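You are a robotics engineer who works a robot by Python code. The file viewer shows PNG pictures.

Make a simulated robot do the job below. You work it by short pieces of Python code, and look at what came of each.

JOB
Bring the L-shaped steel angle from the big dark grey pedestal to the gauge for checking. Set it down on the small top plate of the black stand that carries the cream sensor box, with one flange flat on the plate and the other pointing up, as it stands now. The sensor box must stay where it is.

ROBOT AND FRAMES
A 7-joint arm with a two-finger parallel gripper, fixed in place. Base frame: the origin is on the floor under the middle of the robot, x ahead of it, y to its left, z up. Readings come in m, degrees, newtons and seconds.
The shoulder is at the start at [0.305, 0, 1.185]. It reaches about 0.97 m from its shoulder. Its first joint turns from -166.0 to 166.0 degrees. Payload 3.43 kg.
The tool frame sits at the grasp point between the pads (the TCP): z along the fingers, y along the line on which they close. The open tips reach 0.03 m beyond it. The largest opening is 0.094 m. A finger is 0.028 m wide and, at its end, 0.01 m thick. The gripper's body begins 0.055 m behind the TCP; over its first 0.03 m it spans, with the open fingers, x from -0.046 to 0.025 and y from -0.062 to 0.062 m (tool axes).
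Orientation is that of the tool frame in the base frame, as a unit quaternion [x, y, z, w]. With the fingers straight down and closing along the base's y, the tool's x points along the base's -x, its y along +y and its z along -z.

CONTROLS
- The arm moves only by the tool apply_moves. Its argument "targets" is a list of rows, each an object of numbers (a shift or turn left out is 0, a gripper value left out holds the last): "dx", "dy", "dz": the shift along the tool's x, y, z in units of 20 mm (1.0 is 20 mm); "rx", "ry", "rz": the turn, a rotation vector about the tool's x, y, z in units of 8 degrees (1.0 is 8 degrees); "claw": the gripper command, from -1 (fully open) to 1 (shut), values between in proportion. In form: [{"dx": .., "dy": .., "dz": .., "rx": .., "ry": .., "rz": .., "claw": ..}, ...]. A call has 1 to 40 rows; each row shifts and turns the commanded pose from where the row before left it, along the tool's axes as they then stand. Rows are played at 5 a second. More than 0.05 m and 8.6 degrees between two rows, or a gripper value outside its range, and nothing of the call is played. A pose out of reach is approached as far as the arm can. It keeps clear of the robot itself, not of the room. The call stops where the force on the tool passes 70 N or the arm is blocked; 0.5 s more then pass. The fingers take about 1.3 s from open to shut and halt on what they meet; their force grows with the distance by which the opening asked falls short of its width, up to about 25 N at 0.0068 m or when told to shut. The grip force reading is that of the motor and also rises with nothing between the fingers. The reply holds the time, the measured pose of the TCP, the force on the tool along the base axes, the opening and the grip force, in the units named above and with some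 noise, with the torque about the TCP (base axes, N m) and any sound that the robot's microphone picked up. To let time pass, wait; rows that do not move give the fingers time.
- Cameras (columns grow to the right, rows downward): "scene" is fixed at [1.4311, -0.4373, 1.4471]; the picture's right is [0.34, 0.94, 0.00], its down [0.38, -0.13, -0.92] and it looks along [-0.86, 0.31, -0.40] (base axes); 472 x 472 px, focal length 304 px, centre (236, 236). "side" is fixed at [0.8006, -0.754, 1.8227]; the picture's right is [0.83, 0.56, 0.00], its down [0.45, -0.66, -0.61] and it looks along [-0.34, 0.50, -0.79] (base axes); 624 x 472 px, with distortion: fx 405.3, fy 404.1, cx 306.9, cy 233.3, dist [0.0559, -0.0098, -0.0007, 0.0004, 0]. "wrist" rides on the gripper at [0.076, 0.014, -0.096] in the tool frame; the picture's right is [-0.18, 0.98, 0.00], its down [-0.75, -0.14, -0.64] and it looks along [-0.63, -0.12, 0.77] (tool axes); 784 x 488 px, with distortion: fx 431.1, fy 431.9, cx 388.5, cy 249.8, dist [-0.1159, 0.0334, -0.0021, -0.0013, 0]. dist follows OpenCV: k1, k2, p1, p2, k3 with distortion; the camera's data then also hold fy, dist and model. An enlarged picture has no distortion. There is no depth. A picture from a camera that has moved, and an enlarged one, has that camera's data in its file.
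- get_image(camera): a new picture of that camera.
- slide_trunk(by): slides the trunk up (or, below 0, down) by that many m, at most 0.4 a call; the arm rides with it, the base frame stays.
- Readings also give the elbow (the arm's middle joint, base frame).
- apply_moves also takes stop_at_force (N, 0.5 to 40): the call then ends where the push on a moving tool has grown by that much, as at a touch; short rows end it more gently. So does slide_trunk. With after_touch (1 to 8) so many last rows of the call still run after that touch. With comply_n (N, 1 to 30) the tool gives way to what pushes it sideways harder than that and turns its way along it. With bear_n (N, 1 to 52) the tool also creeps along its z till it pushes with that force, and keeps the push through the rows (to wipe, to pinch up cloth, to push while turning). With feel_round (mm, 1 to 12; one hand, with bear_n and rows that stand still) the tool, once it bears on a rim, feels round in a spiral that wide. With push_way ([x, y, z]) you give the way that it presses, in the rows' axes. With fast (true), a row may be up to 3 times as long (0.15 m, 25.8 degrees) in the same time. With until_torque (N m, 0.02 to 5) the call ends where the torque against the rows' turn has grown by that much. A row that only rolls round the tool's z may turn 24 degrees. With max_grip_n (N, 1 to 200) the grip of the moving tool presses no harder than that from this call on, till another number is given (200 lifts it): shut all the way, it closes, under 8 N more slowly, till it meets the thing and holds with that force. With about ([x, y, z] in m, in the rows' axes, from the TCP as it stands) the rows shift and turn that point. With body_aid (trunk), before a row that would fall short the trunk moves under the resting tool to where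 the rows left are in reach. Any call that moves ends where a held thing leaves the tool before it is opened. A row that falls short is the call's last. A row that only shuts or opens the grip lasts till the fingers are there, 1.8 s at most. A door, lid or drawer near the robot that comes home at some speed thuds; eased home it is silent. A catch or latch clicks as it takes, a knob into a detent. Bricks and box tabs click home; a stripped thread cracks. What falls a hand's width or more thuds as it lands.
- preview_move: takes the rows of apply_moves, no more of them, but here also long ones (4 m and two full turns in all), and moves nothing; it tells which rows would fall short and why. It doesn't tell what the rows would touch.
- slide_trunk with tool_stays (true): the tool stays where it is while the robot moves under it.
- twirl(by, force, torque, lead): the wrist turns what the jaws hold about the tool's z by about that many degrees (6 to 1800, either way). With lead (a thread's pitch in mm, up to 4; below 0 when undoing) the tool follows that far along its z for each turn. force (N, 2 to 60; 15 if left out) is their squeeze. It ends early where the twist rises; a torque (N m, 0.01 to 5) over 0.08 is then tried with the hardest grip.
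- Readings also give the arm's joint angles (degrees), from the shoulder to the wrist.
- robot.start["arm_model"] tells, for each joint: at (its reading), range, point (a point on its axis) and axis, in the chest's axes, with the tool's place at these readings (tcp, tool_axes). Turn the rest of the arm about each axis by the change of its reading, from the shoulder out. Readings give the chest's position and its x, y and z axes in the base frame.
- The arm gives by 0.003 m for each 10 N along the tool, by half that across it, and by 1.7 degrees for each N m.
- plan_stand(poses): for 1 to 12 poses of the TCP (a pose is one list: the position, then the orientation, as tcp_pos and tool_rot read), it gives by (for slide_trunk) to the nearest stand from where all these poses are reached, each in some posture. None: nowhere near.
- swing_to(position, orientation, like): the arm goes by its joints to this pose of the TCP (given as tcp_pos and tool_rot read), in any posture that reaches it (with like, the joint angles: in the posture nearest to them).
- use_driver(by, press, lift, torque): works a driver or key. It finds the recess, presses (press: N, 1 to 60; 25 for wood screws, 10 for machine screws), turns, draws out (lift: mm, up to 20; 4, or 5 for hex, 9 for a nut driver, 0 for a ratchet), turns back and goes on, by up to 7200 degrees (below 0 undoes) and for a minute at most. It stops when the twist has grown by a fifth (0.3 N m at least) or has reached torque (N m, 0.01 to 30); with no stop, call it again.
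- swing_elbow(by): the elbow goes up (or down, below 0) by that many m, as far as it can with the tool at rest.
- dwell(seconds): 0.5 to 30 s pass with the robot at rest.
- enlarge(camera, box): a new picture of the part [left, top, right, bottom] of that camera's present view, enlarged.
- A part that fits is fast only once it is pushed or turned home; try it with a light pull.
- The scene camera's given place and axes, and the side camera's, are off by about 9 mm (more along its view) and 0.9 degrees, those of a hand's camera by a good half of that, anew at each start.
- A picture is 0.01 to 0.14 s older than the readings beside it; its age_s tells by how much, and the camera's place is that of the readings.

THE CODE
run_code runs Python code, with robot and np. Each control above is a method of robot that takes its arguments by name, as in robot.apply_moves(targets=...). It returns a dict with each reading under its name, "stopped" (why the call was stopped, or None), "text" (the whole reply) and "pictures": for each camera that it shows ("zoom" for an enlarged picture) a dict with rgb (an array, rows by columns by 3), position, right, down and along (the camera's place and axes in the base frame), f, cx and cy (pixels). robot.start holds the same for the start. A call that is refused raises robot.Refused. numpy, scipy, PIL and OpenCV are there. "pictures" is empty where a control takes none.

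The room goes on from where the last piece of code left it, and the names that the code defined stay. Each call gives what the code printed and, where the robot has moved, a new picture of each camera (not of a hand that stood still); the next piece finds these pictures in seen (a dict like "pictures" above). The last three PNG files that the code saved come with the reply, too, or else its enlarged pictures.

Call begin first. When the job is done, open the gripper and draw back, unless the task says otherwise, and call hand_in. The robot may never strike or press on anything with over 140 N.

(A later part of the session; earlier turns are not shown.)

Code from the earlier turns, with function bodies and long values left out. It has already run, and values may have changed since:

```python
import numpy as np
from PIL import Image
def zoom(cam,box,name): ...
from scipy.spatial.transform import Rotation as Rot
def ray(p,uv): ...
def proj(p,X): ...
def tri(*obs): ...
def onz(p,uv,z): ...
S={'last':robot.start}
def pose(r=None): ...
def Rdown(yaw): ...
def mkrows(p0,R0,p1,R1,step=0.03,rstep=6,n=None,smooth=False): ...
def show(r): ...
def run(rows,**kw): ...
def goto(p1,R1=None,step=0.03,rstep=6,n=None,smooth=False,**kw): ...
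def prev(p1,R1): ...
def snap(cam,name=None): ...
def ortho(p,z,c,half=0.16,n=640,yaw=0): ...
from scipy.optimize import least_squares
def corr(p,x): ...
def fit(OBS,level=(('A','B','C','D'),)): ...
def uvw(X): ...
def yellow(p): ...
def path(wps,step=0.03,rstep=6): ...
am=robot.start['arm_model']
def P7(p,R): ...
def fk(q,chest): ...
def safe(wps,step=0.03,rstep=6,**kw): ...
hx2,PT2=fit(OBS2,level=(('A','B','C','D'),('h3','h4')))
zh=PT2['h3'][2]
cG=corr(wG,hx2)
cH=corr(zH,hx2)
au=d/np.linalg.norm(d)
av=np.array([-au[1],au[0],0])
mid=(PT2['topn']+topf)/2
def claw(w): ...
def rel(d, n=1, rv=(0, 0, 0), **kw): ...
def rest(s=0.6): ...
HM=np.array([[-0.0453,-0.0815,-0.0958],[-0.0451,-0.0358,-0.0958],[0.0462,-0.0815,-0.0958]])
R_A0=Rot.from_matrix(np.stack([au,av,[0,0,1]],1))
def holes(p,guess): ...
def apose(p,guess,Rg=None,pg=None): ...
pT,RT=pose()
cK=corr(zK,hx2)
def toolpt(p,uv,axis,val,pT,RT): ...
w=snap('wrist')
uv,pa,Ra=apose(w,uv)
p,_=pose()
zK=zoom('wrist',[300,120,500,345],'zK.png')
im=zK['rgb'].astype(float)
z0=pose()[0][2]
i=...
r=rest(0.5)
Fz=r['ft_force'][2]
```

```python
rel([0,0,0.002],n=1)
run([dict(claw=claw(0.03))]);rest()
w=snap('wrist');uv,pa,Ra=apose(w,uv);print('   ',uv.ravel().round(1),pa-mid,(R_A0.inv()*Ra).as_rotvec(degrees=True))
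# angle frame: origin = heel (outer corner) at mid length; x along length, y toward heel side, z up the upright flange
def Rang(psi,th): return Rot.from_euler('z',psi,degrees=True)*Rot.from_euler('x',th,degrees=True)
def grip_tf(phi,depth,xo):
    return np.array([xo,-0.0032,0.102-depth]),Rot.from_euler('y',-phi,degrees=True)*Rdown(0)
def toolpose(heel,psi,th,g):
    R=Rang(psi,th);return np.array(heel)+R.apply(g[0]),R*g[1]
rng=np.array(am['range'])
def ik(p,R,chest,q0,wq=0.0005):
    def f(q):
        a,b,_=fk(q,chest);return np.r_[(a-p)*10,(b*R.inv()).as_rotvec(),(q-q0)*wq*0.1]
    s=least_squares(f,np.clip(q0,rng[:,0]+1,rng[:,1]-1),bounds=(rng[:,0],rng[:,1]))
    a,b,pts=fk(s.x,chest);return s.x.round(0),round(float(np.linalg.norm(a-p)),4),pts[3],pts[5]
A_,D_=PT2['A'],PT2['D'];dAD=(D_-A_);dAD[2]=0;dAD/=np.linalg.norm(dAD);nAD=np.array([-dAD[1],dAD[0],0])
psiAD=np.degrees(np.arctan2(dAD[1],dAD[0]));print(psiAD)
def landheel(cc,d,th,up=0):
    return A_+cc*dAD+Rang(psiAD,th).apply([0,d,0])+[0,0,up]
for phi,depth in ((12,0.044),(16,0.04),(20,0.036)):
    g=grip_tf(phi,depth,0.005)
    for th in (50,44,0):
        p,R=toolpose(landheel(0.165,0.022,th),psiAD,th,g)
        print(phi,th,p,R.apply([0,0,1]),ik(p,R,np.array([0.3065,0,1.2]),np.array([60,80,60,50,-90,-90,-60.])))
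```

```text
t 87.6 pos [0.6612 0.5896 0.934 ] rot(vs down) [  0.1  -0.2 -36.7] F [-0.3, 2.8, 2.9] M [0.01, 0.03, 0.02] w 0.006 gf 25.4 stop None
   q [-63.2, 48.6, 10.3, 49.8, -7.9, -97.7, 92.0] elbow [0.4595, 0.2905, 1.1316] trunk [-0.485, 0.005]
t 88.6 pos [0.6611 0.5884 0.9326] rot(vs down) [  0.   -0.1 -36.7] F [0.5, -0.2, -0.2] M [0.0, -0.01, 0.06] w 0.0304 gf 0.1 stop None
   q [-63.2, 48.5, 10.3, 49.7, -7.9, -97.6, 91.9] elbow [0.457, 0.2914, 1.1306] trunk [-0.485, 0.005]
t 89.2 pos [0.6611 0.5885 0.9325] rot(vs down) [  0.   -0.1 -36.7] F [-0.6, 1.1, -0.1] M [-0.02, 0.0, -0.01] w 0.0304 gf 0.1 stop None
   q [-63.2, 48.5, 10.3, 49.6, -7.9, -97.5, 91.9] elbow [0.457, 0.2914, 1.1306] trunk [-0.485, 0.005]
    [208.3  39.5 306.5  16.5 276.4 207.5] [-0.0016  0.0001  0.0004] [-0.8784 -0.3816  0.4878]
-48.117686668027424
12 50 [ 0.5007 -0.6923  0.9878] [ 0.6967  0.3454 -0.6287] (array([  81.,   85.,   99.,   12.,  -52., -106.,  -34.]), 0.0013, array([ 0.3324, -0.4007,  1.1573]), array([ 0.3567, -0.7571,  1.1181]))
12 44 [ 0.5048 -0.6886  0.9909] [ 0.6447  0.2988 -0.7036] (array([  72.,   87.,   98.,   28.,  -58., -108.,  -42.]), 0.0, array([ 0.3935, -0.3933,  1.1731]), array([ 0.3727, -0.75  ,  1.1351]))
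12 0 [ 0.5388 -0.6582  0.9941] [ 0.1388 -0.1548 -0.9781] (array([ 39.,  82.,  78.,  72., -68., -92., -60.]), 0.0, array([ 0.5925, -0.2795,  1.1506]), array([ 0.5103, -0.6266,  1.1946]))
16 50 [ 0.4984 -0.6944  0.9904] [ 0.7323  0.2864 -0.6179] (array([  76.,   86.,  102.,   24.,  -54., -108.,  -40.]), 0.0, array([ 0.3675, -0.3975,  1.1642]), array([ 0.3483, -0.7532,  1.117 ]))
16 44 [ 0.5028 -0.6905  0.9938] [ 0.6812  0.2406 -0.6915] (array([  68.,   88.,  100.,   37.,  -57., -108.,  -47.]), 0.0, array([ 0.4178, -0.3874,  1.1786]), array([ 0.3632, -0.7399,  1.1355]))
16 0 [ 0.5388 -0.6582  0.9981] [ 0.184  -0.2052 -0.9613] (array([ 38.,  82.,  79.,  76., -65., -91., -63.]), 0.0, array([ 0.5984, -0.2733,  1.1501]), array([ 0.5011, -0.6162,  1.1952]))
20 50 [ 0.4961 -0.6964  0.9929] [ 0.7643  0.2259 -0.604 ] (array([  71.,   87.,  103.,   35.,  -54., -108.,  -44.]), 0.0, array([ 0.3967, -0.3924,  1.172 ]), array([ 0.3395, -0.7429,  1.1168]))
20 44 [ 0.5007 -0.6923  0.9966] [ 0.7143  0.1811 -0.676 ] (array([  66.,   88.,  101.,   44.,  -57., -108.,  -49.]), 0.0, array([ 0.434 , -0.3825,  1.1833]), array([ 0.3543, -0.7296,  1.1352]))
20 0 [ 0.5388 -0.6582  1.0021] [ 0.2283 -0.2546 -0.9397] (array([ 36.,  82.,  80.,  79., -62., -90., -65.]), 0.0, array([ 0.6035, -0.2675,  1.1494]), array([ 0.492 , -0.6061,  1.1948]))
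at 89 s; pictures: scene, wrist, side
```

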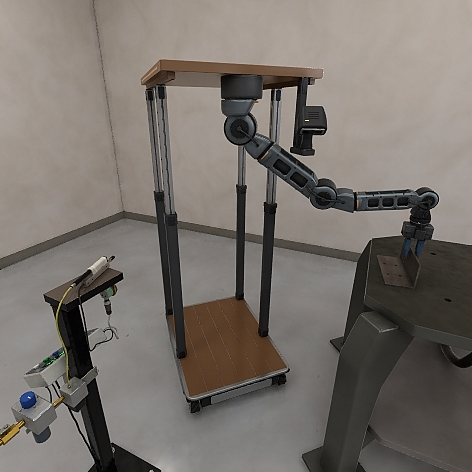

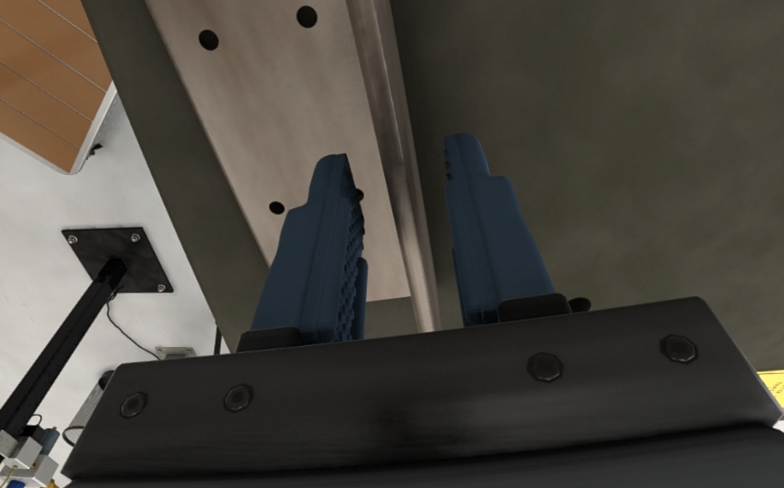

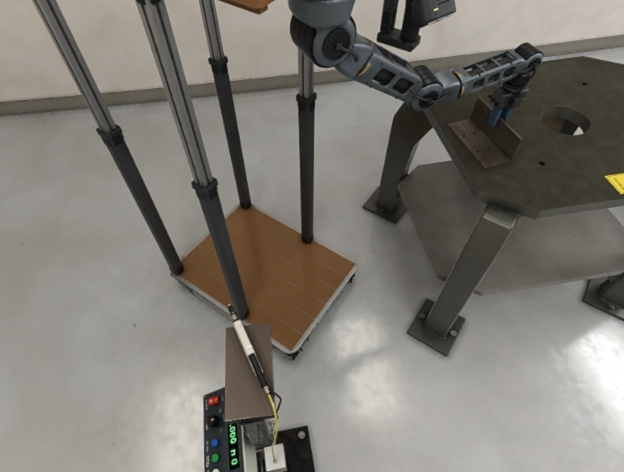

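```python
heel0=mid+np.array([-0.001,-0.0005,-0.102]);psi0=-36.7
g=grip_tf(20,0.0,0.005)
safe([toolpose(heel0,psi0,0,g)],0.005,3)
g=grip_tf(20,0.022,0.005)
safe([toolpose(heel0,psi0,0,g)],0.004,3,stop_at_force=5);rest()
print(toolpose(heel0,psi0,0,g)[0])
zL=zoom('scene',[375,205,445,285],'zL.png')
zM=zoom('side',[445,50,545,150],'zM.png')
```

```text
7 every row is in reach
t 90.8 pos [0.6626 0.5875 0.9286] rot(vs down) [  0.1 -12.1 -36.7] F [-0.2, -0.4, 0.5] M [0.02, 0.01, -0.01] w 0.0304 gf 0.1 stop None
   q [-64.1, 49.5, 5.1, 45.8, -15.9, -96.3, 95.9] elbow [0.4518, 0.2977, 1.1396] trunk [-0.485, 0.005]
7 would fall short: row 3, 4, 5, 6, 7 (row 3: the arm would meet the robot's body; short by 0.004 m and 1.0 degrees; no clear posture reaches the last pose from here; it does with the tool turned by [14.0, 3.0, 4.0] degrees about the base axes; with body_aid the robot looks for a place from which the rows are in reach)
t 91.4 pos [0.6625 0.5877 0.9287] rot(vs down) [  0.1 -12.1 -36.7] F [-0.1, 0.2, -0.2] M [-0.03, -0.03, 0.0] w 0.0304 gf 0.1 stop None
   q [-64.1, 49.5, 5.1, 45.9, -15.9, -96.3, 95.9] elbow [0.4518, 0.2977, 1.1396] trunk [-0.485, 0.005]
[0.665  0.5863 0.9015]
at 91 s; pictures: scene, wrist, side, zL.png, zM.png
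```

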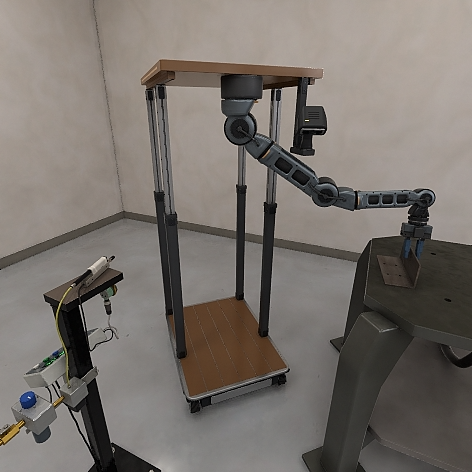

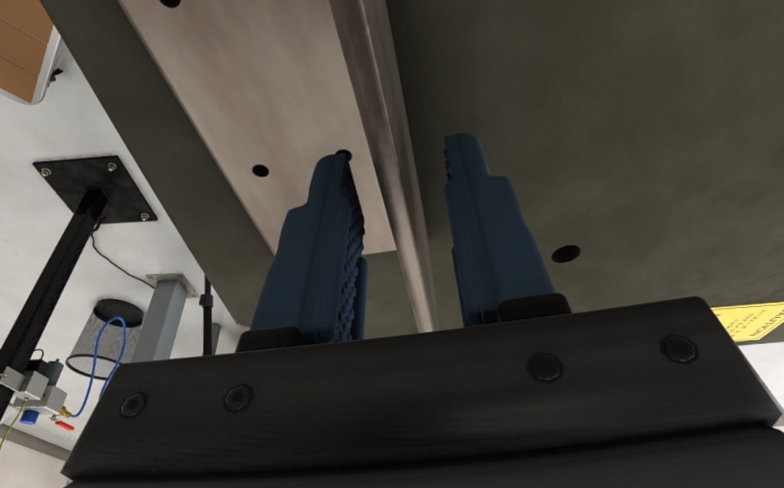

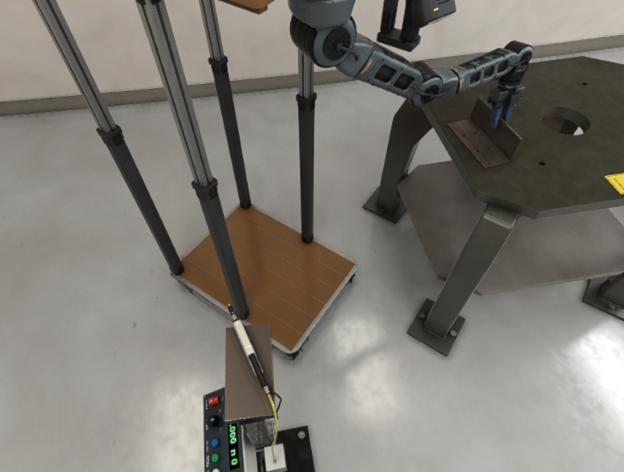

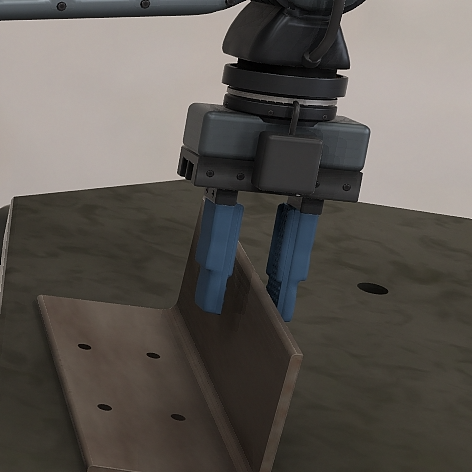

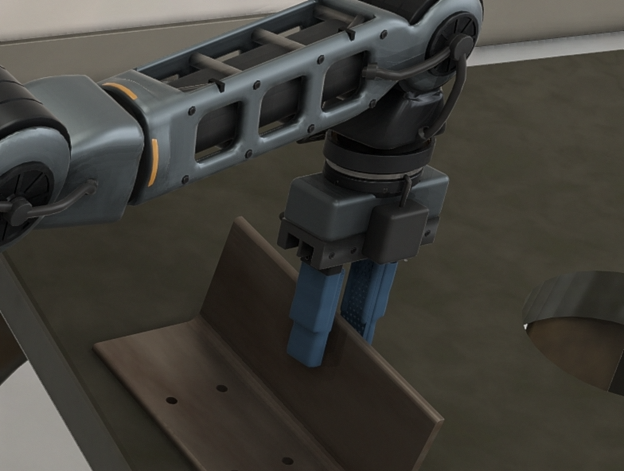

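```python
zped=0.8215
for n,P in (('SE corner',onz(cG,(143,40),zped)),('E corner',onz(cG,(114,238),zped)),('edge',onz(cG,(310,0),zped)),('SE2',onz(cH,(279,437),zped)),('edge2',onz(cH,(200,0),zped))):
    print(n,P,np.array([(P-mid)@au,(P-mid)@av]))
for du,dv,dpsi in ((0.08,0,0),(0.1,0,0),(0.07,-0.012,0),(0.09,-0.012,0),(0.09,-0.012,8),(0.1,-0.005,8)):
    h=heel0+du*au+dv*av
    rows=path([toolpose(h,psi0+dpsi,0,grip_tf(10,0.0,0.005)),toolpose(h,psi0+dpsi,0,grip_tf(22,0.0,0.005)),toolpose(h,psi0+dpsi,0,grip_tf(22,0.045,0.005))],0.01,4)
    print(du,dv,dpsi,len(rows),robot.preview_move(targets=rows)['text'][:200])
```

```text
SE corner [0.7263 0.3264 0.8215] [ 0.2093 -0.1755]
E corner [0.9125 0.349  0.8215] [ 0.3449 -0.0458]
edge [0.6449 0.4081 0.8215] [ 0.0951 -0.1589]
SE2 [0.7262 0.326  0.8215] [ 0.2095 -0.1759]
edge2 [0.5407 0.5102 0.8215] [-0.0494 -0.1396]
0.08 0 0 18 every row is in reach
0.1 0 0 20 every row is in reach
0.07 -0.012 0 17 every row is in reach
0.09 -0.012 0 19 every row is in reach
0.09 -0.012 8 18 every row is in reach
0.1 -0.005 8 19 every row is in reach
at 91 s; pictures: scene, wrist, side
```

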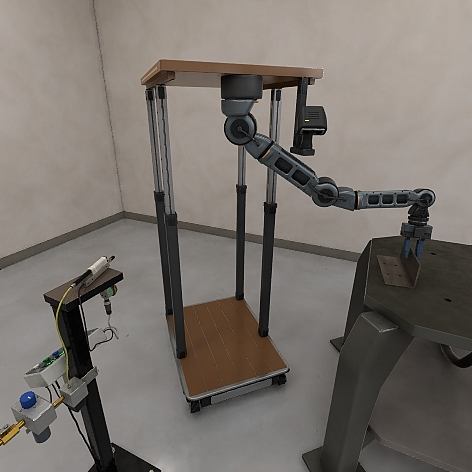

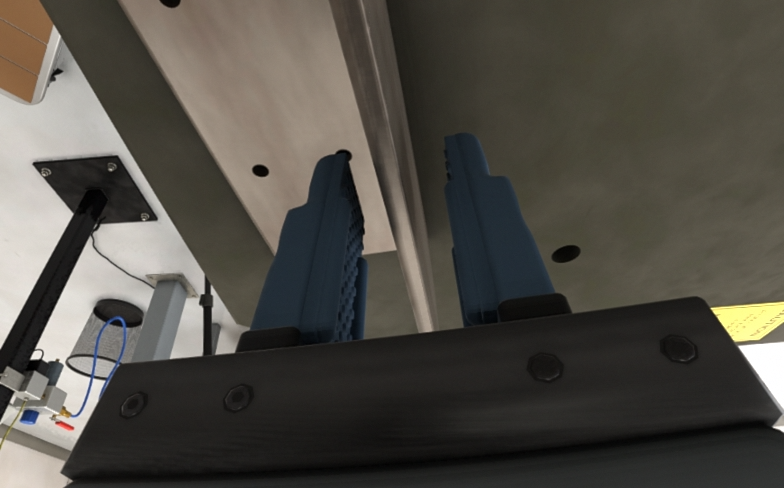

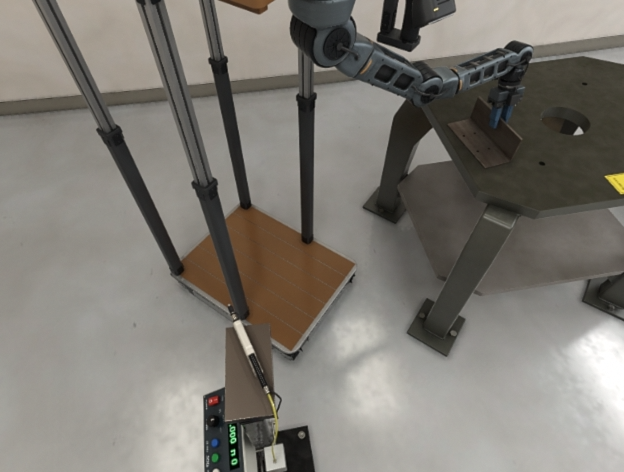

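```python
safe([toolpose(heel0,psi0,0,grip_tf(0,-0.004,0.0)),toolpose(heel0,psi0,0,grip_tf(0,0.028,0.0))],0.005,3,stop_at_force=6);rest()
print(toolpose(heel0,psi0,0,grip_tf(0,0.028,0.0))[0])
run([dict(claw=claw(0.018))]);run([dict(claw=1.0)]);rest()
rel([0,0,0.004],n=2);r=rest()
if r['grip_width']>0.009:
    for i in range(4):
        r=rel(0.02*au-0.003*av,n=5)
    rest()
```

```text
12 every row is in reach
t 94.2 pos [0.6616 0.5882 0.8948] rot(vs down) [  0.    0.3 -36.6] F [-0.3, -0.4, 0.5] M [0.03, -0.01, 0.01] w 0.0304 gf 0.0 stop None
   q [-62.6, 48.8, 10.4, 42.7, -7.6, -91.0, 92.2] elbow [0.4629, 0.2893, 1.1342] trunk [-0.485, 0.005]
t 94.8 pos [0.6615 0.5882 0.8948] rot(vs down) [  0.    0.3 -36.6] F [-0.3, -0.4, 0.6] M [0.01, 0.02, 0.02] w 0.0304 gf 0.0 stop None
   q [-62.6, 48.8, 10.4, 42.8, -7.6, -91.0, 92.2] elbow [0.4629, 0.2893, 1.1342] trunk [-0.485, 0.005]
[0.661  0.5893 0.8955]
t 95.6 pos [0.6621 0.5882 0.8947] rot(vs down) [ -0.1   0.2 -36.6] F [-0.2, 0.5, 0.0] M [0.0, 0.03, -0.01] w 0.0182 gf 0.1 stop None
   q [-62.5, 49.0, 10.4, 42.4, -7.6, -90.9, 92.1] elbow [0.4604, 0.2889, 1.1323] trunk [-0.485, 0.005]
t 96.4 pos [0.6617 0.5884 0.8944] rot(vs down) [  0.    0.4 -36.6] F [-0.8, -1.1, -1.2] M [0.11, -0.11, -0.05] w 0.0109 gf 25.0 stop None
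   q [-62.6, 48.9, 10.4, 42.5, -7.6, -90.8, 92.2] elbow [0.4617, 0.2871, 1.1386] trunk [-0.485, 0.005]
t 97.0 pos [0.6617 0.5884 0.8944] rot(vs down) [  0.    0.4 -36.6] F [-1.6, -2.2, 0.3] M [-0.01, -0.04, -0.04] w 0.0109 gf 25.0 stop None
   q [-62.6, 48.9, 10.4, 42.5, -7.6, -90.8, 92.3] elbow [0.4617, 0.2871, 1.1386] trunk [-0.485, 0.005]
t 97.6 pos [0.6617 0.5884 0.8944] rot(vs down) [ -0.1   0.2 -36.7] F [-1.5, 1.3, -9.6] M [0.06, -0.09, -0.04] w 0.0109 gf 24.6 stop None
   q [-62.6, 48.8, 10.4, 42.8, -7.6, -91.0, 92.2] elbow [0.4612, 0.2889, 1.1345] trunk [-0.485, 0.005]
t 98.2 pos [0.6617 0.5884 0.8944] rot(vs down) [ -0.1   0.2 -36.7] F [-1.8, -0.1, -10.6] M [0.11, -0.09, -0.05] w 0.0109 gf 25.3 stop None
   q [-62.6, 48.7, 10.4, 42.9, -7.6, -91.0, 92.2] elbow [0.4612, 0.2889, 1.1345] trunk [-0.485, 0.005]
t 99.7 pos [0.6745 0.5734 0.894 ] rot(vs down) [ -0.1   0.1 -36.8] F [-2.3, 1.7, -10.9] M [-0.44, 0.12, -0.12] w 0.011 gf 25.0 stop None
   q [-61.2, 47.5, 10.5, 45.4, -7.6, -92.2, 90.7] elbow [0.4665, 0.2785, 1.1266] trunk [-0.485, 0.005]
t 101.0 pos [0.6892 0.5614 0.8946] rot(vs down) [ -0.1   0.1 -36.8] F [-1.7, 2.6, -8.9] M [0.4, -0.45, -0.1] w 0.011 gf 24.8 stop None
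   q [-59.8, 46.6, 10.6, 47.1, -7.5, -93.0, 89.0] elbow [0.4748, 0.2733, 1.123] trunk [-0.485, 0.005]
t 102.3 pos [0.7045 0.5447 0.8954] rot(vs down) [  0.   0. -37.] F [-3.2, 2.2, -8.8] M [0.0, -0.29, -0.2] w 0.0109 gf 24.7 stop None
   q [-58.3, 45.6, 10.6, 49.1, -7.6, -94.0, 87.3] elbow [0.4745, 0.2645, 1.1144] trunk [-0.485, 0.005]
t 103.8 pos [0.7188 0.5317 0.8965] rot(vs down) [  0.1   0.1 -36.9] F [-1.6, 2.0, -8.7] M [0.16, -0.21, -0.14] w 0.011 gf 25.2 stop None
   q [-56.6, 45.1, 10.7, 50.0, -7.5, -94.5, 85.3] elbow [0.4823, 0.2583, 1.1137] trunk [-0.485, 0.005]
t 104.4 pos [0.7187 0.5316 0.8965] rot(vs down) [  0.1   0.1 -36.9] F [-0.2, 0.2, -8.1] M [0.12, -0.08, -0.07] w 0.0109 gf 24.5 stop None
   q [-56.6, 45.2, 10.7, 50.0, -7.5, -94.5, 85.3] elbow [0.4823, 0.2583, 1.1137] trunk [-0.485, 0.005]
at 104 s; pictures: scene, wrist, side
```

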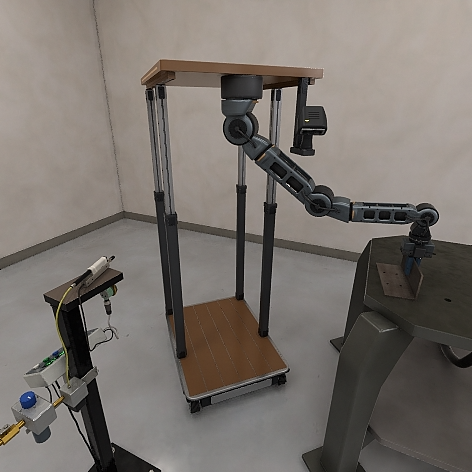

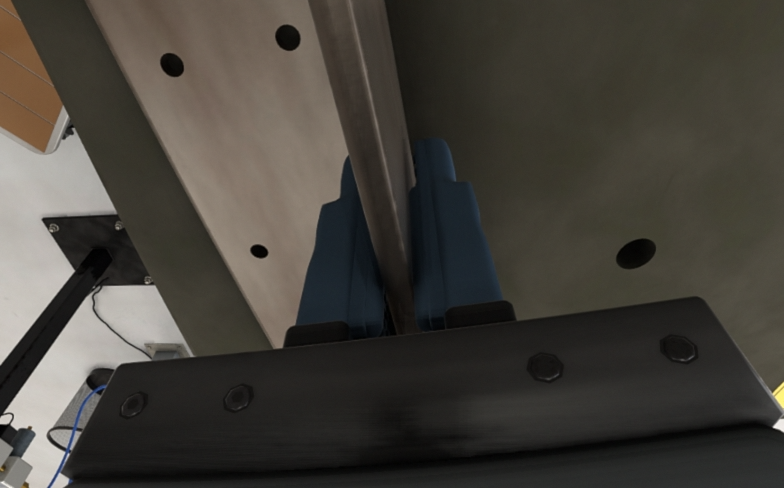

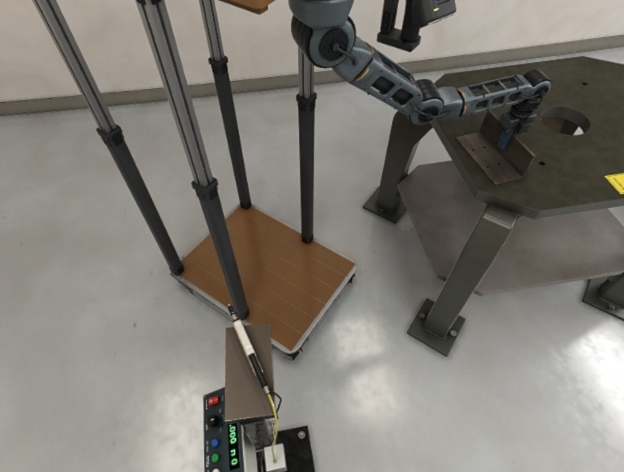

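```python
rel([0,0,-0.003],n=2)
run([dict(claw=claw(0.03))]);rest()
p,_=pose();safe([([p[0],p[1],0.925],Rdown(psi0))],0.006);rest()
w=snap('wrist');uv,pa,Ra=apose(w,[(202,45),(302,22),(273,215)],pg=mid+0.08*au-0.012*av);print('   ',uv.ravel().round(1),pa,(R_A0.inv()*Ra).as_rotvec(degrees=True))
cw=corr(w,hx2);hs=np.array([onz(cw,u,zh) for u in uv])
d=hs[2]-hs[0];psi1=np.degrees(np.arctan2(d[1],d[0]));print('psi',psi1)
mid1=hs.mean(0)-Rang(psi1,0).apply(HM.mean(0));print('mid1',mid1,'from grip',np.array([0.7187,0.5316,0.9235])+0.0032*av)
```

```text
t 104.8 pos [0.7187 0.5316 0.8966] rot(vs down) [  0.1   0.1 -36.9] F [0.0, -1.5, -4.2] M [0.05, -0.13, -0.05] w 0.0109 gf 24.9 stop None
   q [-56.6, 45.2, 10.7, 49.8, -7.5, -94.4, 85.3] elbow [0.4855, 0.2558, 1.111] trunk [-0.485, 0.005]
t 106.7 pos [0.7193 0.5325 0.8956] rot(vs down) [ -0.    0.1 -36.9] F [-0.1, -0.1, -0.3] M [0.02, 0.03, -0.03] w 0.0299 gf 0.0 stop None
   q [-56.6, 45.4, 10.7, 49.6, -7.5, -94.3, 85.4] elbow [0.4853, 0.2575, 1.113] trunk [-0.485, 0.005]
t 107.2 pos [0.7193 0.5322 0.8953] rot(vs down) [ -0.    0.1 -36.9] F [-0.1, 0.5, -0.5] M [0.01, 0.01, 0.03] w 0.0299 gf 0.0 stop None
   q [-56.6, 45.3, 10.7, 49.6, -7.5, -94.3, 85.4] elbow [0.4823, 0.2584, 1.114] trunk [-0.485, 0.005]
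5 every row is in reach
t 108.5 pos [0.7191 0.5306 0.9244] rot(vs down) [ -0.2   0.2 -36.4] F [-0.2, 0.0, -0.1] M [-0.02, -0.01, 0.05] w 0.0299 gf 0.1 stop None
   q [-56.8, 45.3, 10.5, 54.1, -7.5, -98.8, 84.6] elbow [0.4823, 0.2584, 1.114] trunk [-0.485, 0.005]
t 109.1 pos [0.7191 0.5306 0.9242] rot(vs down) [ -0.2   0.2 -36.4] F [0.8, -0.9, 0.0] M [0.01, 0.0, 0.0] w 0.0299 gf 0.1 stop None
   q [-56.8, 45.3, 10.5, 54.0, -7.5, -98.8, 84.6] elbow [0.4849, 0.2591, 1.1161] trunk [-0.485, 0.005]
    [199.2  42.5 302.2  19.2 270.4 216.5] [0.72   0.5352 0.9227] [-1.2515 -0.2366  0.1427]
psi -36.78231436346405
mid1 [0.7192 0.5327 0.9235] from grip [0.7206 0.5342 0.9235]
at 109 s; pictures: scene, wrist, side
```

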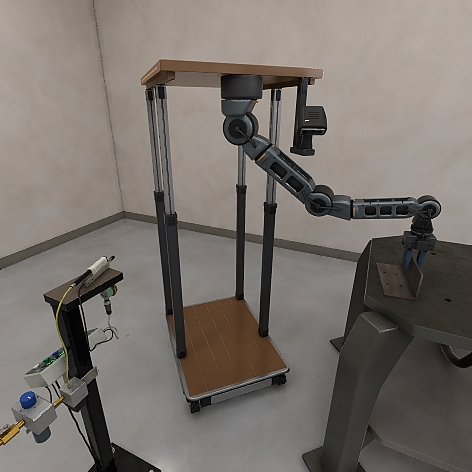

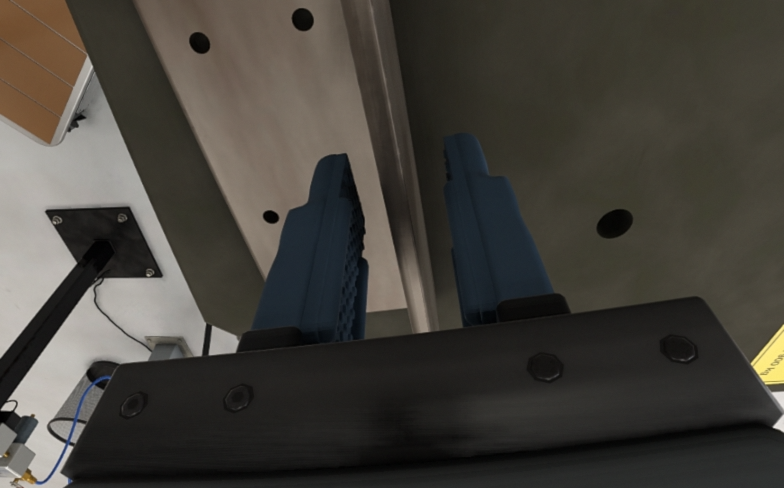

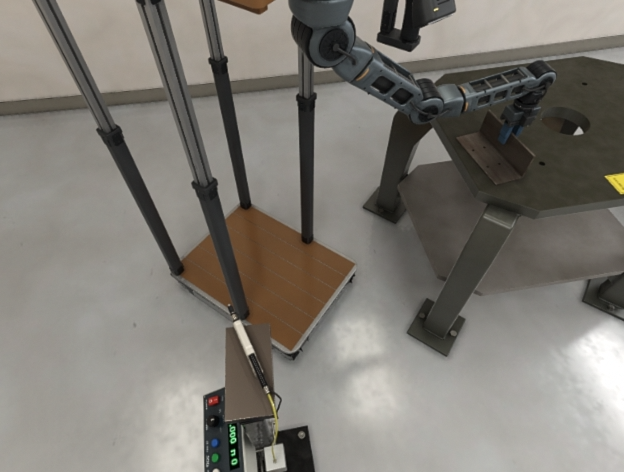

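```python
heel1=np.array([0.7202,0.5337,0.8215]);psi1=-36.8
safe([toolpose(heel1,psi1,0,grip_tf(20,0.0,0.005))],0.005,3);rest()
safe([toolpose(heel1,psi1,0,grip_tf(20,0.024,0.005))],0.004,3,stop_at_force=5);rest()
print(toolpose(heel1,psi1,0,grip_tf(20,0.024,0.005))[0])
zL=zoom('scene',[375,210,445,290],'zL.png')
zM=zoom('side',[455,70,555,170],'zM.png')
```

```text
7 every row is in reach
t 111.1 pos [0.7217 0.5282 0.9249] rot(vs down) [  0.3 -20.  -37.1] F [-0.4, -0.5, -0.3] M [0.01, -0.04, 0.01] w 0.0299 gf 0.1 stop None
   q [-58.5, 45.1, 1.9, 52.0, -21.6, -97.6, 91.3] elbow [0.4698, 0.2669, 1.112] trunk [-0.485, 0.005]
t 111.7 pos [0.7214 0.5285 0.925 ] rot(vs down) [  0.3 -20.  -37.1] F [0.7, 0.3, -0.7] M [-0.04, 0.0, -0.01] w 0.0299 gf 0.0 stop None
   q [-58.6, 45.1, 1.9, 52.0, -21.5, -97.6, 91.3] elbow [0.4679, 0.265, 1.1137] trunk [-0.485, 0.005]
7 every row is in reach
t 113.6 pos [0.7232 0.5268 0.8984] rot(vs down) [  0.3 -20.  -37.1] F [-0.2, 0.1, 0.5] M [-0.02, -0.02, 0.03] w 0.0299 gf 0.1 stop None
   q [-58.4, 45.2, 1.9, 47.6, -21.4, -93.6, 92.7] elbow [0.4689, 0.2643, 1.1126] trunk [-0.485, 0.005]
t 114.2 pos [0.7232 0.5269 0.8986] rot(vs down) [  0.3 -20.  -37.1] F [0.0, -0.3, 0.8] M [0.01, 0.02, 0.0] w 0.0299 gf 0.0 stop None
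   q [-58.4, 45.2, 1.9, 47.7, -21.4, -93.6, 92.7] elbow [0.4689, 0.2643, 1.1126] trunk [-0.485, 0.005]
[0.7223 0.5281 0.8995]
at 114 s; pictures: scene, wrist, side, zL.png, zM.png
```

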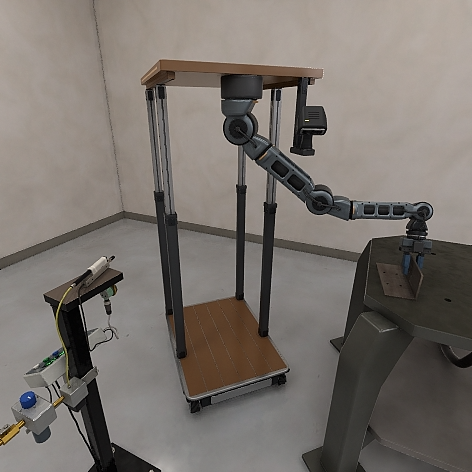

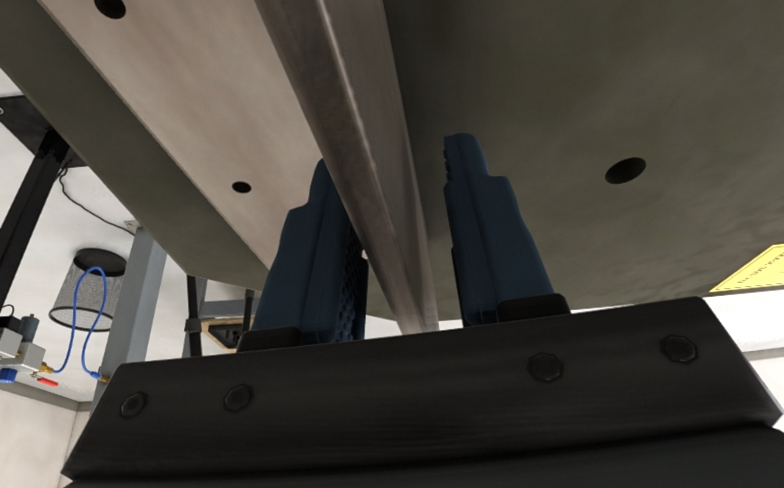

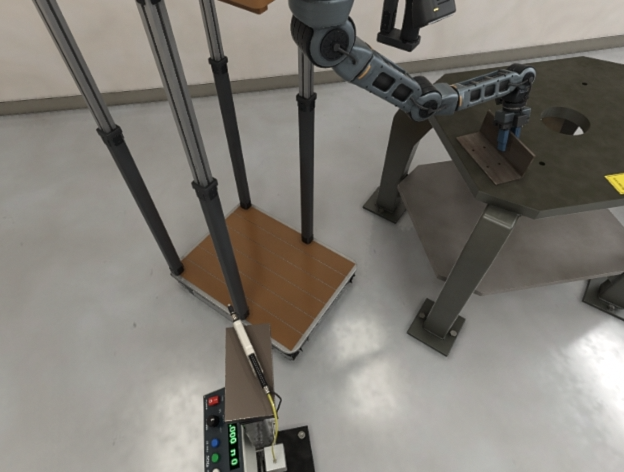

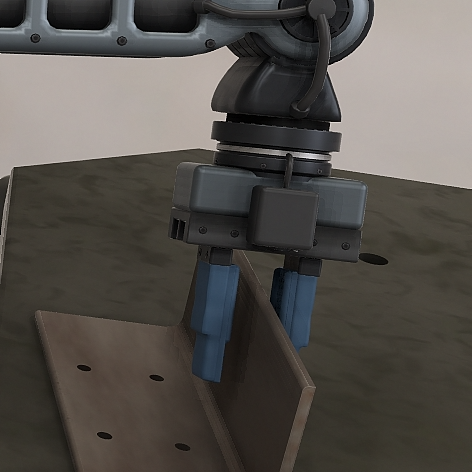

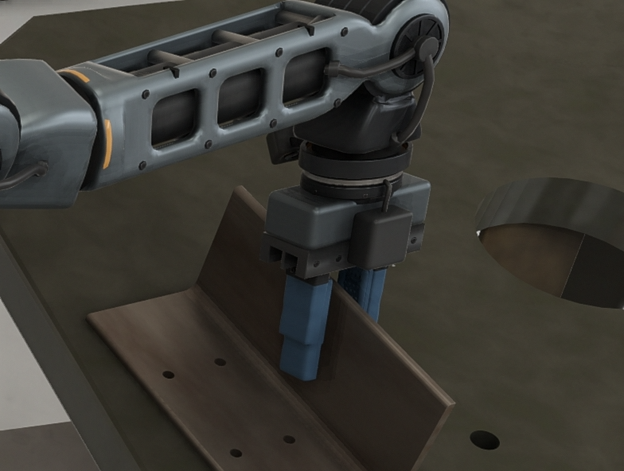

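```python
r=safe([toolpose(heel1,psi1,0,grip_tf(20,0.037,0.005))],0.002,3,stop_at_force=3);r2=rest()
if r['stopped'] or r2['ft_force'][2]>2:
    rel([0,0,0.004],n=2);rest()
run([dict(claw=claw(0.018))]);run([dict(claw=1.0)]);r=rest(1.0)
print(toolpose(heel1,psi1,0,grip_tf(20,0.037,0.005))[0])
wg0=snap('wrist')
```

```text
7 every row is in reach
t 115.9 pos [0.7227 0.5296 0.886 ] rot(vs down) [ -0.3 -20.1 -36.6] F [0.1, -0.6, 2.1] M [0.1, 0.07, 0.06] w 0.0299 gf 0.3 stop None
   q [-58.5, 46.3, 1.9, 43.7, -21.5, -91.5, 93.7] elbow [0.4707, 0.2719, 1.1205] trunk [-0.485, 0.005]
t 116.5 pos [0.7226 0.5296 0.8859] rot(vs down) [ -0.3 -20.1 -36.6] F [0.9, 0.6, 0.1] M [0.02, 0.06, -0.01] w 0.0299 gf 0.0 stop None
   q [-58.5, 46.4, 1.9, 43.6, -21.4, -91.6, 93.7] elbow [0.4734, 0.2689, 1.1222] trunk [-0.485, 0.005]
t 117.3 pos [0.7224 0.5291 0.8863] rot(vs down) [ -0.4 -20.  -36.1] F [0.7, -0.2, 1.0] M [0.05, 0.04, -0.01] w 0.0176 gf 0.1 stop None
   q [-58.4, 46.1, 1.9, 44.2, -21.3, -91.7, 93.1] elbow [0.4712, 0.2706, 1.1196] trunk [-0.485, 0.005]
t 118.3 pos [0.7224 0.5287 0.8866] rot(vs down) [ -0.  -20.3 -36.8] F [-1.2, -5.7, 4.6] M [0.12, -0.07, -0.04] w 0.011 gf 24.9 stop None
   q [-58.5, 46.0, 1.8, 44.3, -21.6, -91.6, 93.7] elbow [0.4724, 0.2692, 1.1202] trunk [-0.485, 0.005]
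t 119.3 pos [0.7224 0.5287 0.8866] rot(vs down) [ -0.  -20.3 -36.8] F [-1.9, -5.8, 4.8] M [0.12, -0.09, -0.07] w 0.011 gf 25.2 stop None
   q [-58.5, 46.0, 1.8, 44.3, -21.6, -91.6, 93.7] elbow [0.4742, 0.269, 1.1175] trunk [-0.485, 0.005]
[0.7223 0.5281 0.8865]
at 119 s; pictures: scene, wrist, side
```

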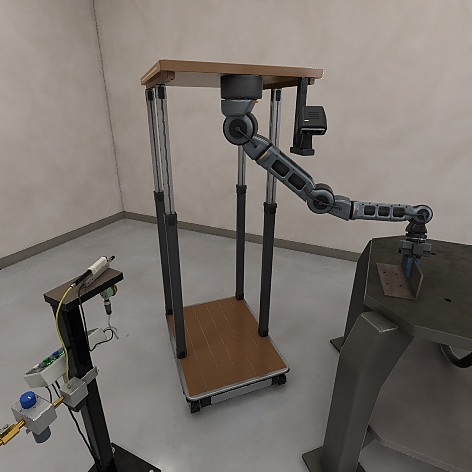

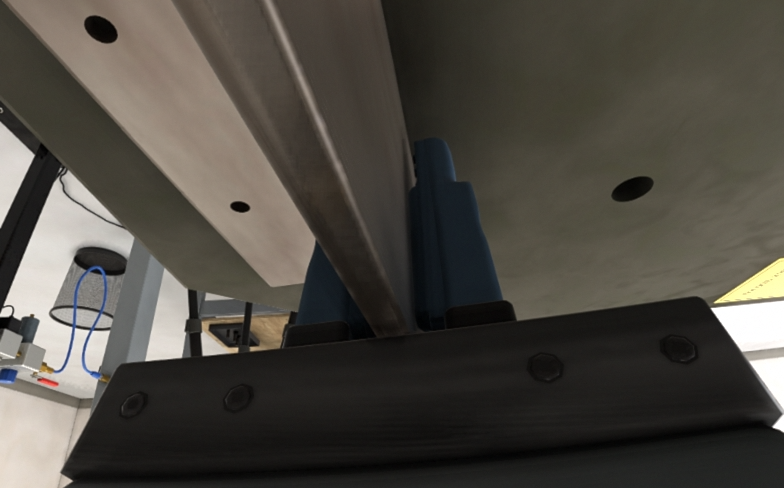

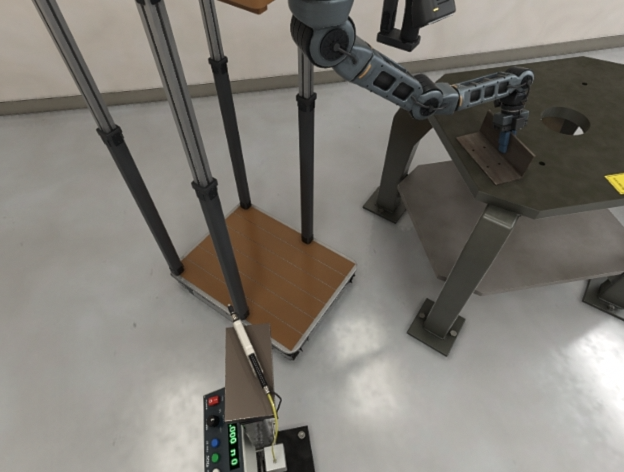

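```python
pT,RT=pose()
R0a=Rang(psi1,0)
GR=(R0a.inv().apply(pT-heel1),R0a.inv()*RT);print(GR[0])
def objpose():
    p,R=pose();Ro=R*GR[1].inv();return p-Ro.apply(GR[0]),Ro
def objinfo():
    h,Ro=objpose();e=Ro.as_euler('ZYX',degrees=True)
    toe=h+Ro.apply([0,-0.102,0])
    print('   heel',h,'toe',toe,'psi,pitch,theta',e.round(1));return h,Ro,e
def about(pt,rv,d=(0,0,0),n=4,quiet=False,**kw):
    p0,R0=pose();rows=[];pp,Rp=p0,R0;rv=np.radians(np.array(rv,float));pt=np.array(pt,float)
    for i in range(1,n+1):
        Q=Rot.from_rotvec(rv*i/n);p=pt+Q.apply(p0-pt)+np.array(d,float)*i/n;R=Q*R0
        rows+=mkrows(pp,Rp,p,R,n=1);pp,Rp=p,R
    if quiet: return rows
    return run(rows,**kw)
href=holes(wg0,[(100,29),(240,206)]);print(href)
def slip():
    w=snap('wrist');u=holes(w,S.get('huv',href));S['huv']=u;print('   holes',(u-href).ravel().round(1));return w
toe1=heel1+R0a.apply([0,-0.102,0]);ax1=R0a.apply([1,0,0])
rows=about(toe1,ax1*56,n=28,quiet=True);print(robot.preview_move(targets=rows)['text'])
rel(np.array([0,0,0.005])-0.001*av,n=3);r=rest()
for i in range(4):
    dz=np.clip((r['ft_force'][2]+15)*0.0002,-0.002,0.002)
    about(toe1,ax1*4,[0,0,dz],n=4);r=rest();objinfo();slip()
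```

```text
[ 0.0048 -0.0027  0.0651]
[[100.493   28.9238]
 [239.8812 206.5312]]
every row is in reach
t 120.0 pos [0.7224 0.5287 0.8866] rot(vs down) [ -0.  -20.3 -36.8] F [3.2, 1.4, -9.5] M [0.27, 0.1, -0.14] w 0.011 gf 25.0 stop None
   q [-58.5, 45.7, 1.8, 45.0, -21.6, -92.0, 93.6] elbow [0.4711, 0.2685, 1.1175] trunk [-0.485, 0.005]
t 120.6 pos [0.7224 0.5287 0.8866] rot(vs down) [ -0.  -20.3 -36.8] F [2.7, 3.9, -9.9] M [0.07, -0.01, -0.1] w 0.011 gf 24.4 stop None
   q [-58.5, 45.7, 1.8, 45.0, -21.6, -92.0, 93.6] elbow [0.4692, 0.2677, 1.1188] trunk [-0.485, 0.005]
t 121.9 pos [0.7204 0.5229 0.8928] rot(vs down) [  3.9 -20.3 -38. ] F [-1.8, -1.8, -20.2] M [-0.03, -0.24, -0.04] w 0.0109 gf 24.6 stop None
   q [-58.6, 41.5, 1.7, 53.8, -21.7, -92.8, 93.1] elbow [0.4579, 0.2531, 1.0948] trunk [-0.485, 0.005]
t 122.5 pos [0.7208 0.5233 0.893 ] rot(vs down) [  3.9 -20.3 -38. ] F [-1.4, -1.2, -18.8] M [-0.1, -0.05, -0.02] w 0.011 gf 24.6 stop None
   q [-58.6, 41.5, 1.7, 53.7, -21.7, -92.7, 93.1] elbow [0.4612, 0.2514, 1.0941] trunk [-0.485, 0.005]
   heel [0.7211 0.5316 0.8282] toe [0.6603 0.45   0.8217] psi,pitch,theta [-36.7  -0.    3.7]
   holes [ 0.4 -1.   0.1 -1.2]
t 123.7 pos [0.7159 0.5209 0.906 ] rot(vs down) [  8.3 -19.8 -39.6] F [0.5, 0.1, 2.1] M [0.02, -0.06, 0.0] w 0.0253 gf 0.2 stop None
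   q [-58.9, 38.1, 1.6, 61.6, -21.6, -93.0, 93.2] elbow [0.4487, 0.2357, 1.0784] trunk [-0.485, 0.005]
t 124.3 pos [0.7163 0.5231 0.906 ] rot(vs down) [  6.6 -20.1 -38.8] F [4.1, 6.9, 1.4] M [-1.01, 0.74, 0.01] w 0.0146 gf 24.8 stop None
   q [-58.9, 39.2, 1.7, 59.9, -21.6, -93.8, 92.8] elbow [0.4522, 0.244, 1.0837] trunk [-0.485, 0.005]
   heel [0.7182 0.5339 0.8416] toe [0.6579 0.4523 0.8305] psi,pitch,theta [-36.4   0.1   6.3]
   holes [ -8.6  -5.8 -11.5 -11.2]
t 125.4 pos [0.7121 0.5167 0.9136] rot(vs down) [ 10.2 -19.8 -40. ] F [3.4, 4.0, 1.6] M [-1.1, 0.91, -0.02] w 0.0135 gf 25.1 stop None
   q [-59.0, 35.9, 1.6, 66.6, -21.7, -94.0, 92.8] elbow [0.4452, 0.2295, 1.066] trunk [-0.485, 0.005]
t 126.0 pos [0.7122 0.5168 0.9134] rot(vs down) [ 10.  -19.8 -40.1] F [2.0, 5.5, 0.1] M [-1.11, 0.87, -0.03] w 0.0134 gf 25.1 stop None
   q [-59.0, 36.0, 1.6, 66.4, -21.7, -94.0, 92.8] elbow [0.4452, 0.2295, 1.066] trunk [-0.485, 0.005]
   heel [0.7161 0.5305 0.8496] toe [0.6561 0.4497 0.8329] psi,pitch,theta [-36.6   0.2   9.4]
   holes [ -2.8 -11.6  -8.3 -15.5]
t 127.3 pos [0.7078 0.5099 0.9202] rot(vs down) [ 14.5 -19.5 -41.6] F [2.5, 4.2, 0.6] M [-1.14, 0.46, -0.11] w 0.0135 gf 24.9 stop None
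   q [-59.2, 32.6, 1.4, 72.8, -21.9, -93.0, 93.3] elbow [0.4355, 0.2135, 1.0518] trunk [-0.485, 0.005]
t 127.9 pos [0.7077 0.5099 0.9203] rot(vs down) [ 14.5 -19.5 -41.6] F [1.5, 5.0, 0.1] M [-0.98, 0.78, -0.02] w 0.0135 gf 24.7 stop None
   q [-59.2, 32.6, 1.4, 72.8, -21.9, -93.0, 93.3] elbow [0.4355, 0.2135, 1.0518] trunk [-0.485, 0.005]
   heel [0.7145 0.5274 0.8577] toe [0.6554 0.4479 0.8335] psi,pitch,theta [-36.6   0.2  13.7]
   holes [ -2.3 -12.5  -8.  -16. ]
at 128 s; pictures: scene, wrist, side
```

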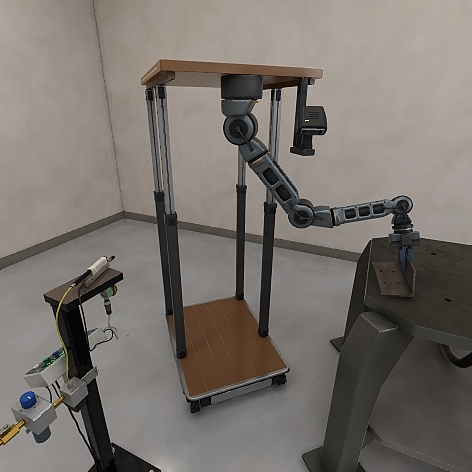

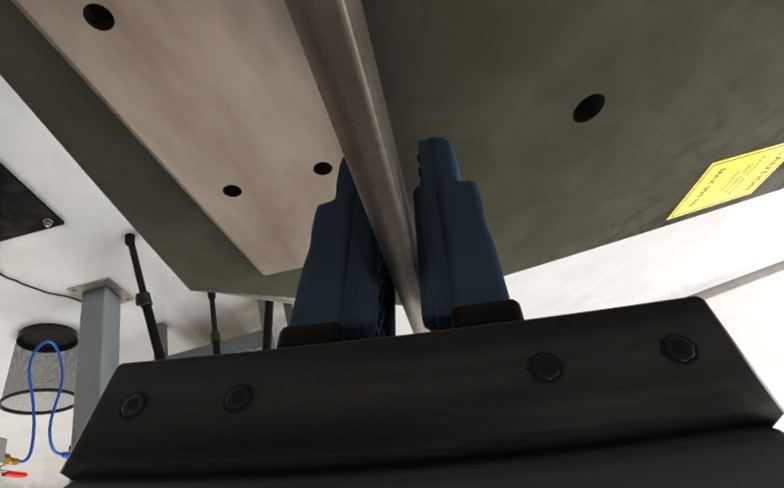

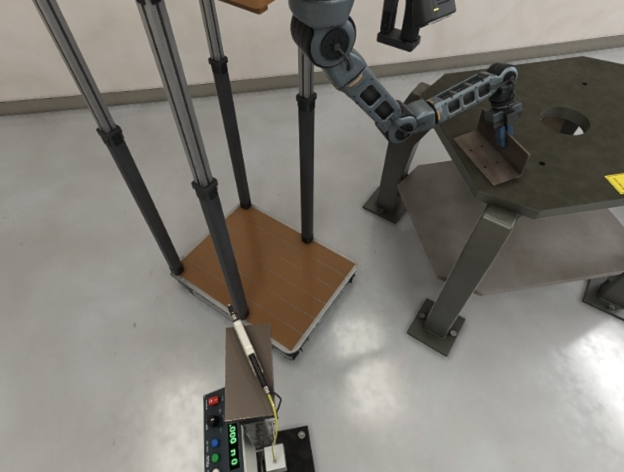

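```python
print(S['last']['text'])
LOG=[]
_run=run
def run(rows,**kw):
    r=_run(rows,**kw);LOG.append((rows,kw,r['text']))
    extra=[l for l in r['text'].split('\n') if l.split(':')[0] not in ('time_s','tcp_pos','tool_rot','ft_force','moment','grip_width','gripper_force','joint angles','elbow','trunk travel left (down, up)','chest position','chest axes')]
    if extra: print('   !!',extra)
    return r
for i in range(3):
    about(toe1,-ax1*4,[0,0,0],n=4);r=rest();objinfo()
zL=zoom('scene',[365,210,445,305],'zL.png')
```

```text
time_s: 127.9
tcp_pos: [0.7077, 0.5099, 0.9203]
tool_rot: [0.327, 0.921, 0.057, 0.201]
ft_force: [1.5, 5.0, 0.1]
mean force: [2.07, 4.15, 0.15]
moment: [-0.98, 0.78, -0.02]
grip_width: 0.0135
gripper_force: 24.7
joint angles: [-59.2, 32.6, 1.4, 72.8, -21.9, -93.0, 93.3]
elbow: [0.4355, 0.2135, 1.0518]
trunk travel left (down, up): [-0.485, 0.005]
chest position: [0.3085, 0.001, 1.3687]
chest axes: [[1.0, 0.0, -0.0015], [0.0, 1.0, -0.0013], [0.0015, 0.0013, 1.0]]
t 129.0 pos [0.7111 0.5144 0.9146] rot(vs down) [ 10.3 -19.9 -40. ] F [3.1, 3.9, -2.2] M [-0.89, 0.67, -0.05] w 0.0135 gf 24.7 stop None
   q [-59.0, 35.7, 1.5, 67.0, -21.8, -94.2, 92.8] elbow [0.4435, 0.2307, 1.0676] trunk [-0.485, 0.005]
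   !! ["joints allow a turn about the tool's z of: [90.0, -310.0]"]
t 129.6 pos [0.7111 0.5144 0.9145] rot(vs down) [ 10.3 -19.9 -40. ] F [1.9, 4.1, -1.5] M [-0.93, 0.76, -0.02] w 0.0135 gf 25.3 stop None
   q [-59.0, 35.7, 1.5, 66.9, -21.8, -94.1, 92.8] elbow [0.4435, 0.2307, 1.0676] trunk [-0.485, 0.005]
   heel [0.7153 0.5282 0.8508] toe [0.6556 0.4473 0.8336] psi,pitch,theta [-36.4   0.1   9.7]
t 130.8 pos [0.7156 0.5198 0.9066] rot(vs down) [  6.1 -20.1 -38.6] F [-0.4, 1.0, -4.0] M [-1.0, 0.72, 0.0] w 0.0135 gf 25.3 stop None
   q [-58.9, 39.0, 1.6, 60.4, -21.7, -94.7, 92.5] elbow [0.4508, 0.2405, 1.083] trunk [-0.485, 0.005]
   !! ["joints allow a turn about the tool's z of: [90.0, -300.0]"]
t 131.4 pos [0.7156 0.5198 0.9065] rot(vs down) [  6.1 -20.1 -38.6] F [-1.7, -0.3, -6.4] M [-1.01, 0.71, -0.03] w 0.0135 gf 24.9 stop None
   q [-58.9, 39.0, 1.6, 60.3, -21.7, -94.7, 92.5] elbow [0.4525, 0.247, 1.0826] trunk [-0.485, 0.005]
   heel [0.7172 0.5301 0.842 ] toe [0.6569 0.4484 0.8317] psi,pitch,theta [-36.4   0.1   5.8]
t 132.5 pos [0.718  0.524  0.9054] rot(vs down) [  3.2 -20.  -37.5] F [-4.2, -6.2, 5.1] M [-0.54, 0.37, 0.04] w 0.0124 gf 25.3 stop None
   q [-58.7, 42.0, 1.7, 54.6, -21.5, -94.8, 92.3] elbow [0.4585, 0.2552, 1.0932] trunk [-0.485, 0.005]
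   !! ["joints allow a turn about the tool's z of: [90.0, -290.0]"]
t 133.1 pos [0.718  0.524  0.9054] rot(vs down) [  3.1 -20.1 -37.5] F [-4.7, -6.4, 4.9] M [-0.48, 0.42, 0.06] w 0.0124 gf 25.3 stop None
   q [-58.7, 42.0, 1.7, 54.7, -21.5, -94.8, 92.2] elbow [0.4585, 0.2552, 1.0932] trunk [-0.485, 0.005]
   heel [0.7176 0.5318 0.8405] toe [0.6572 0.4498 0.8353] psi,pitch,theta [-36.4   0.1   2.9]
at 133 s; pictures: scene, wrist, side, zL.png
```

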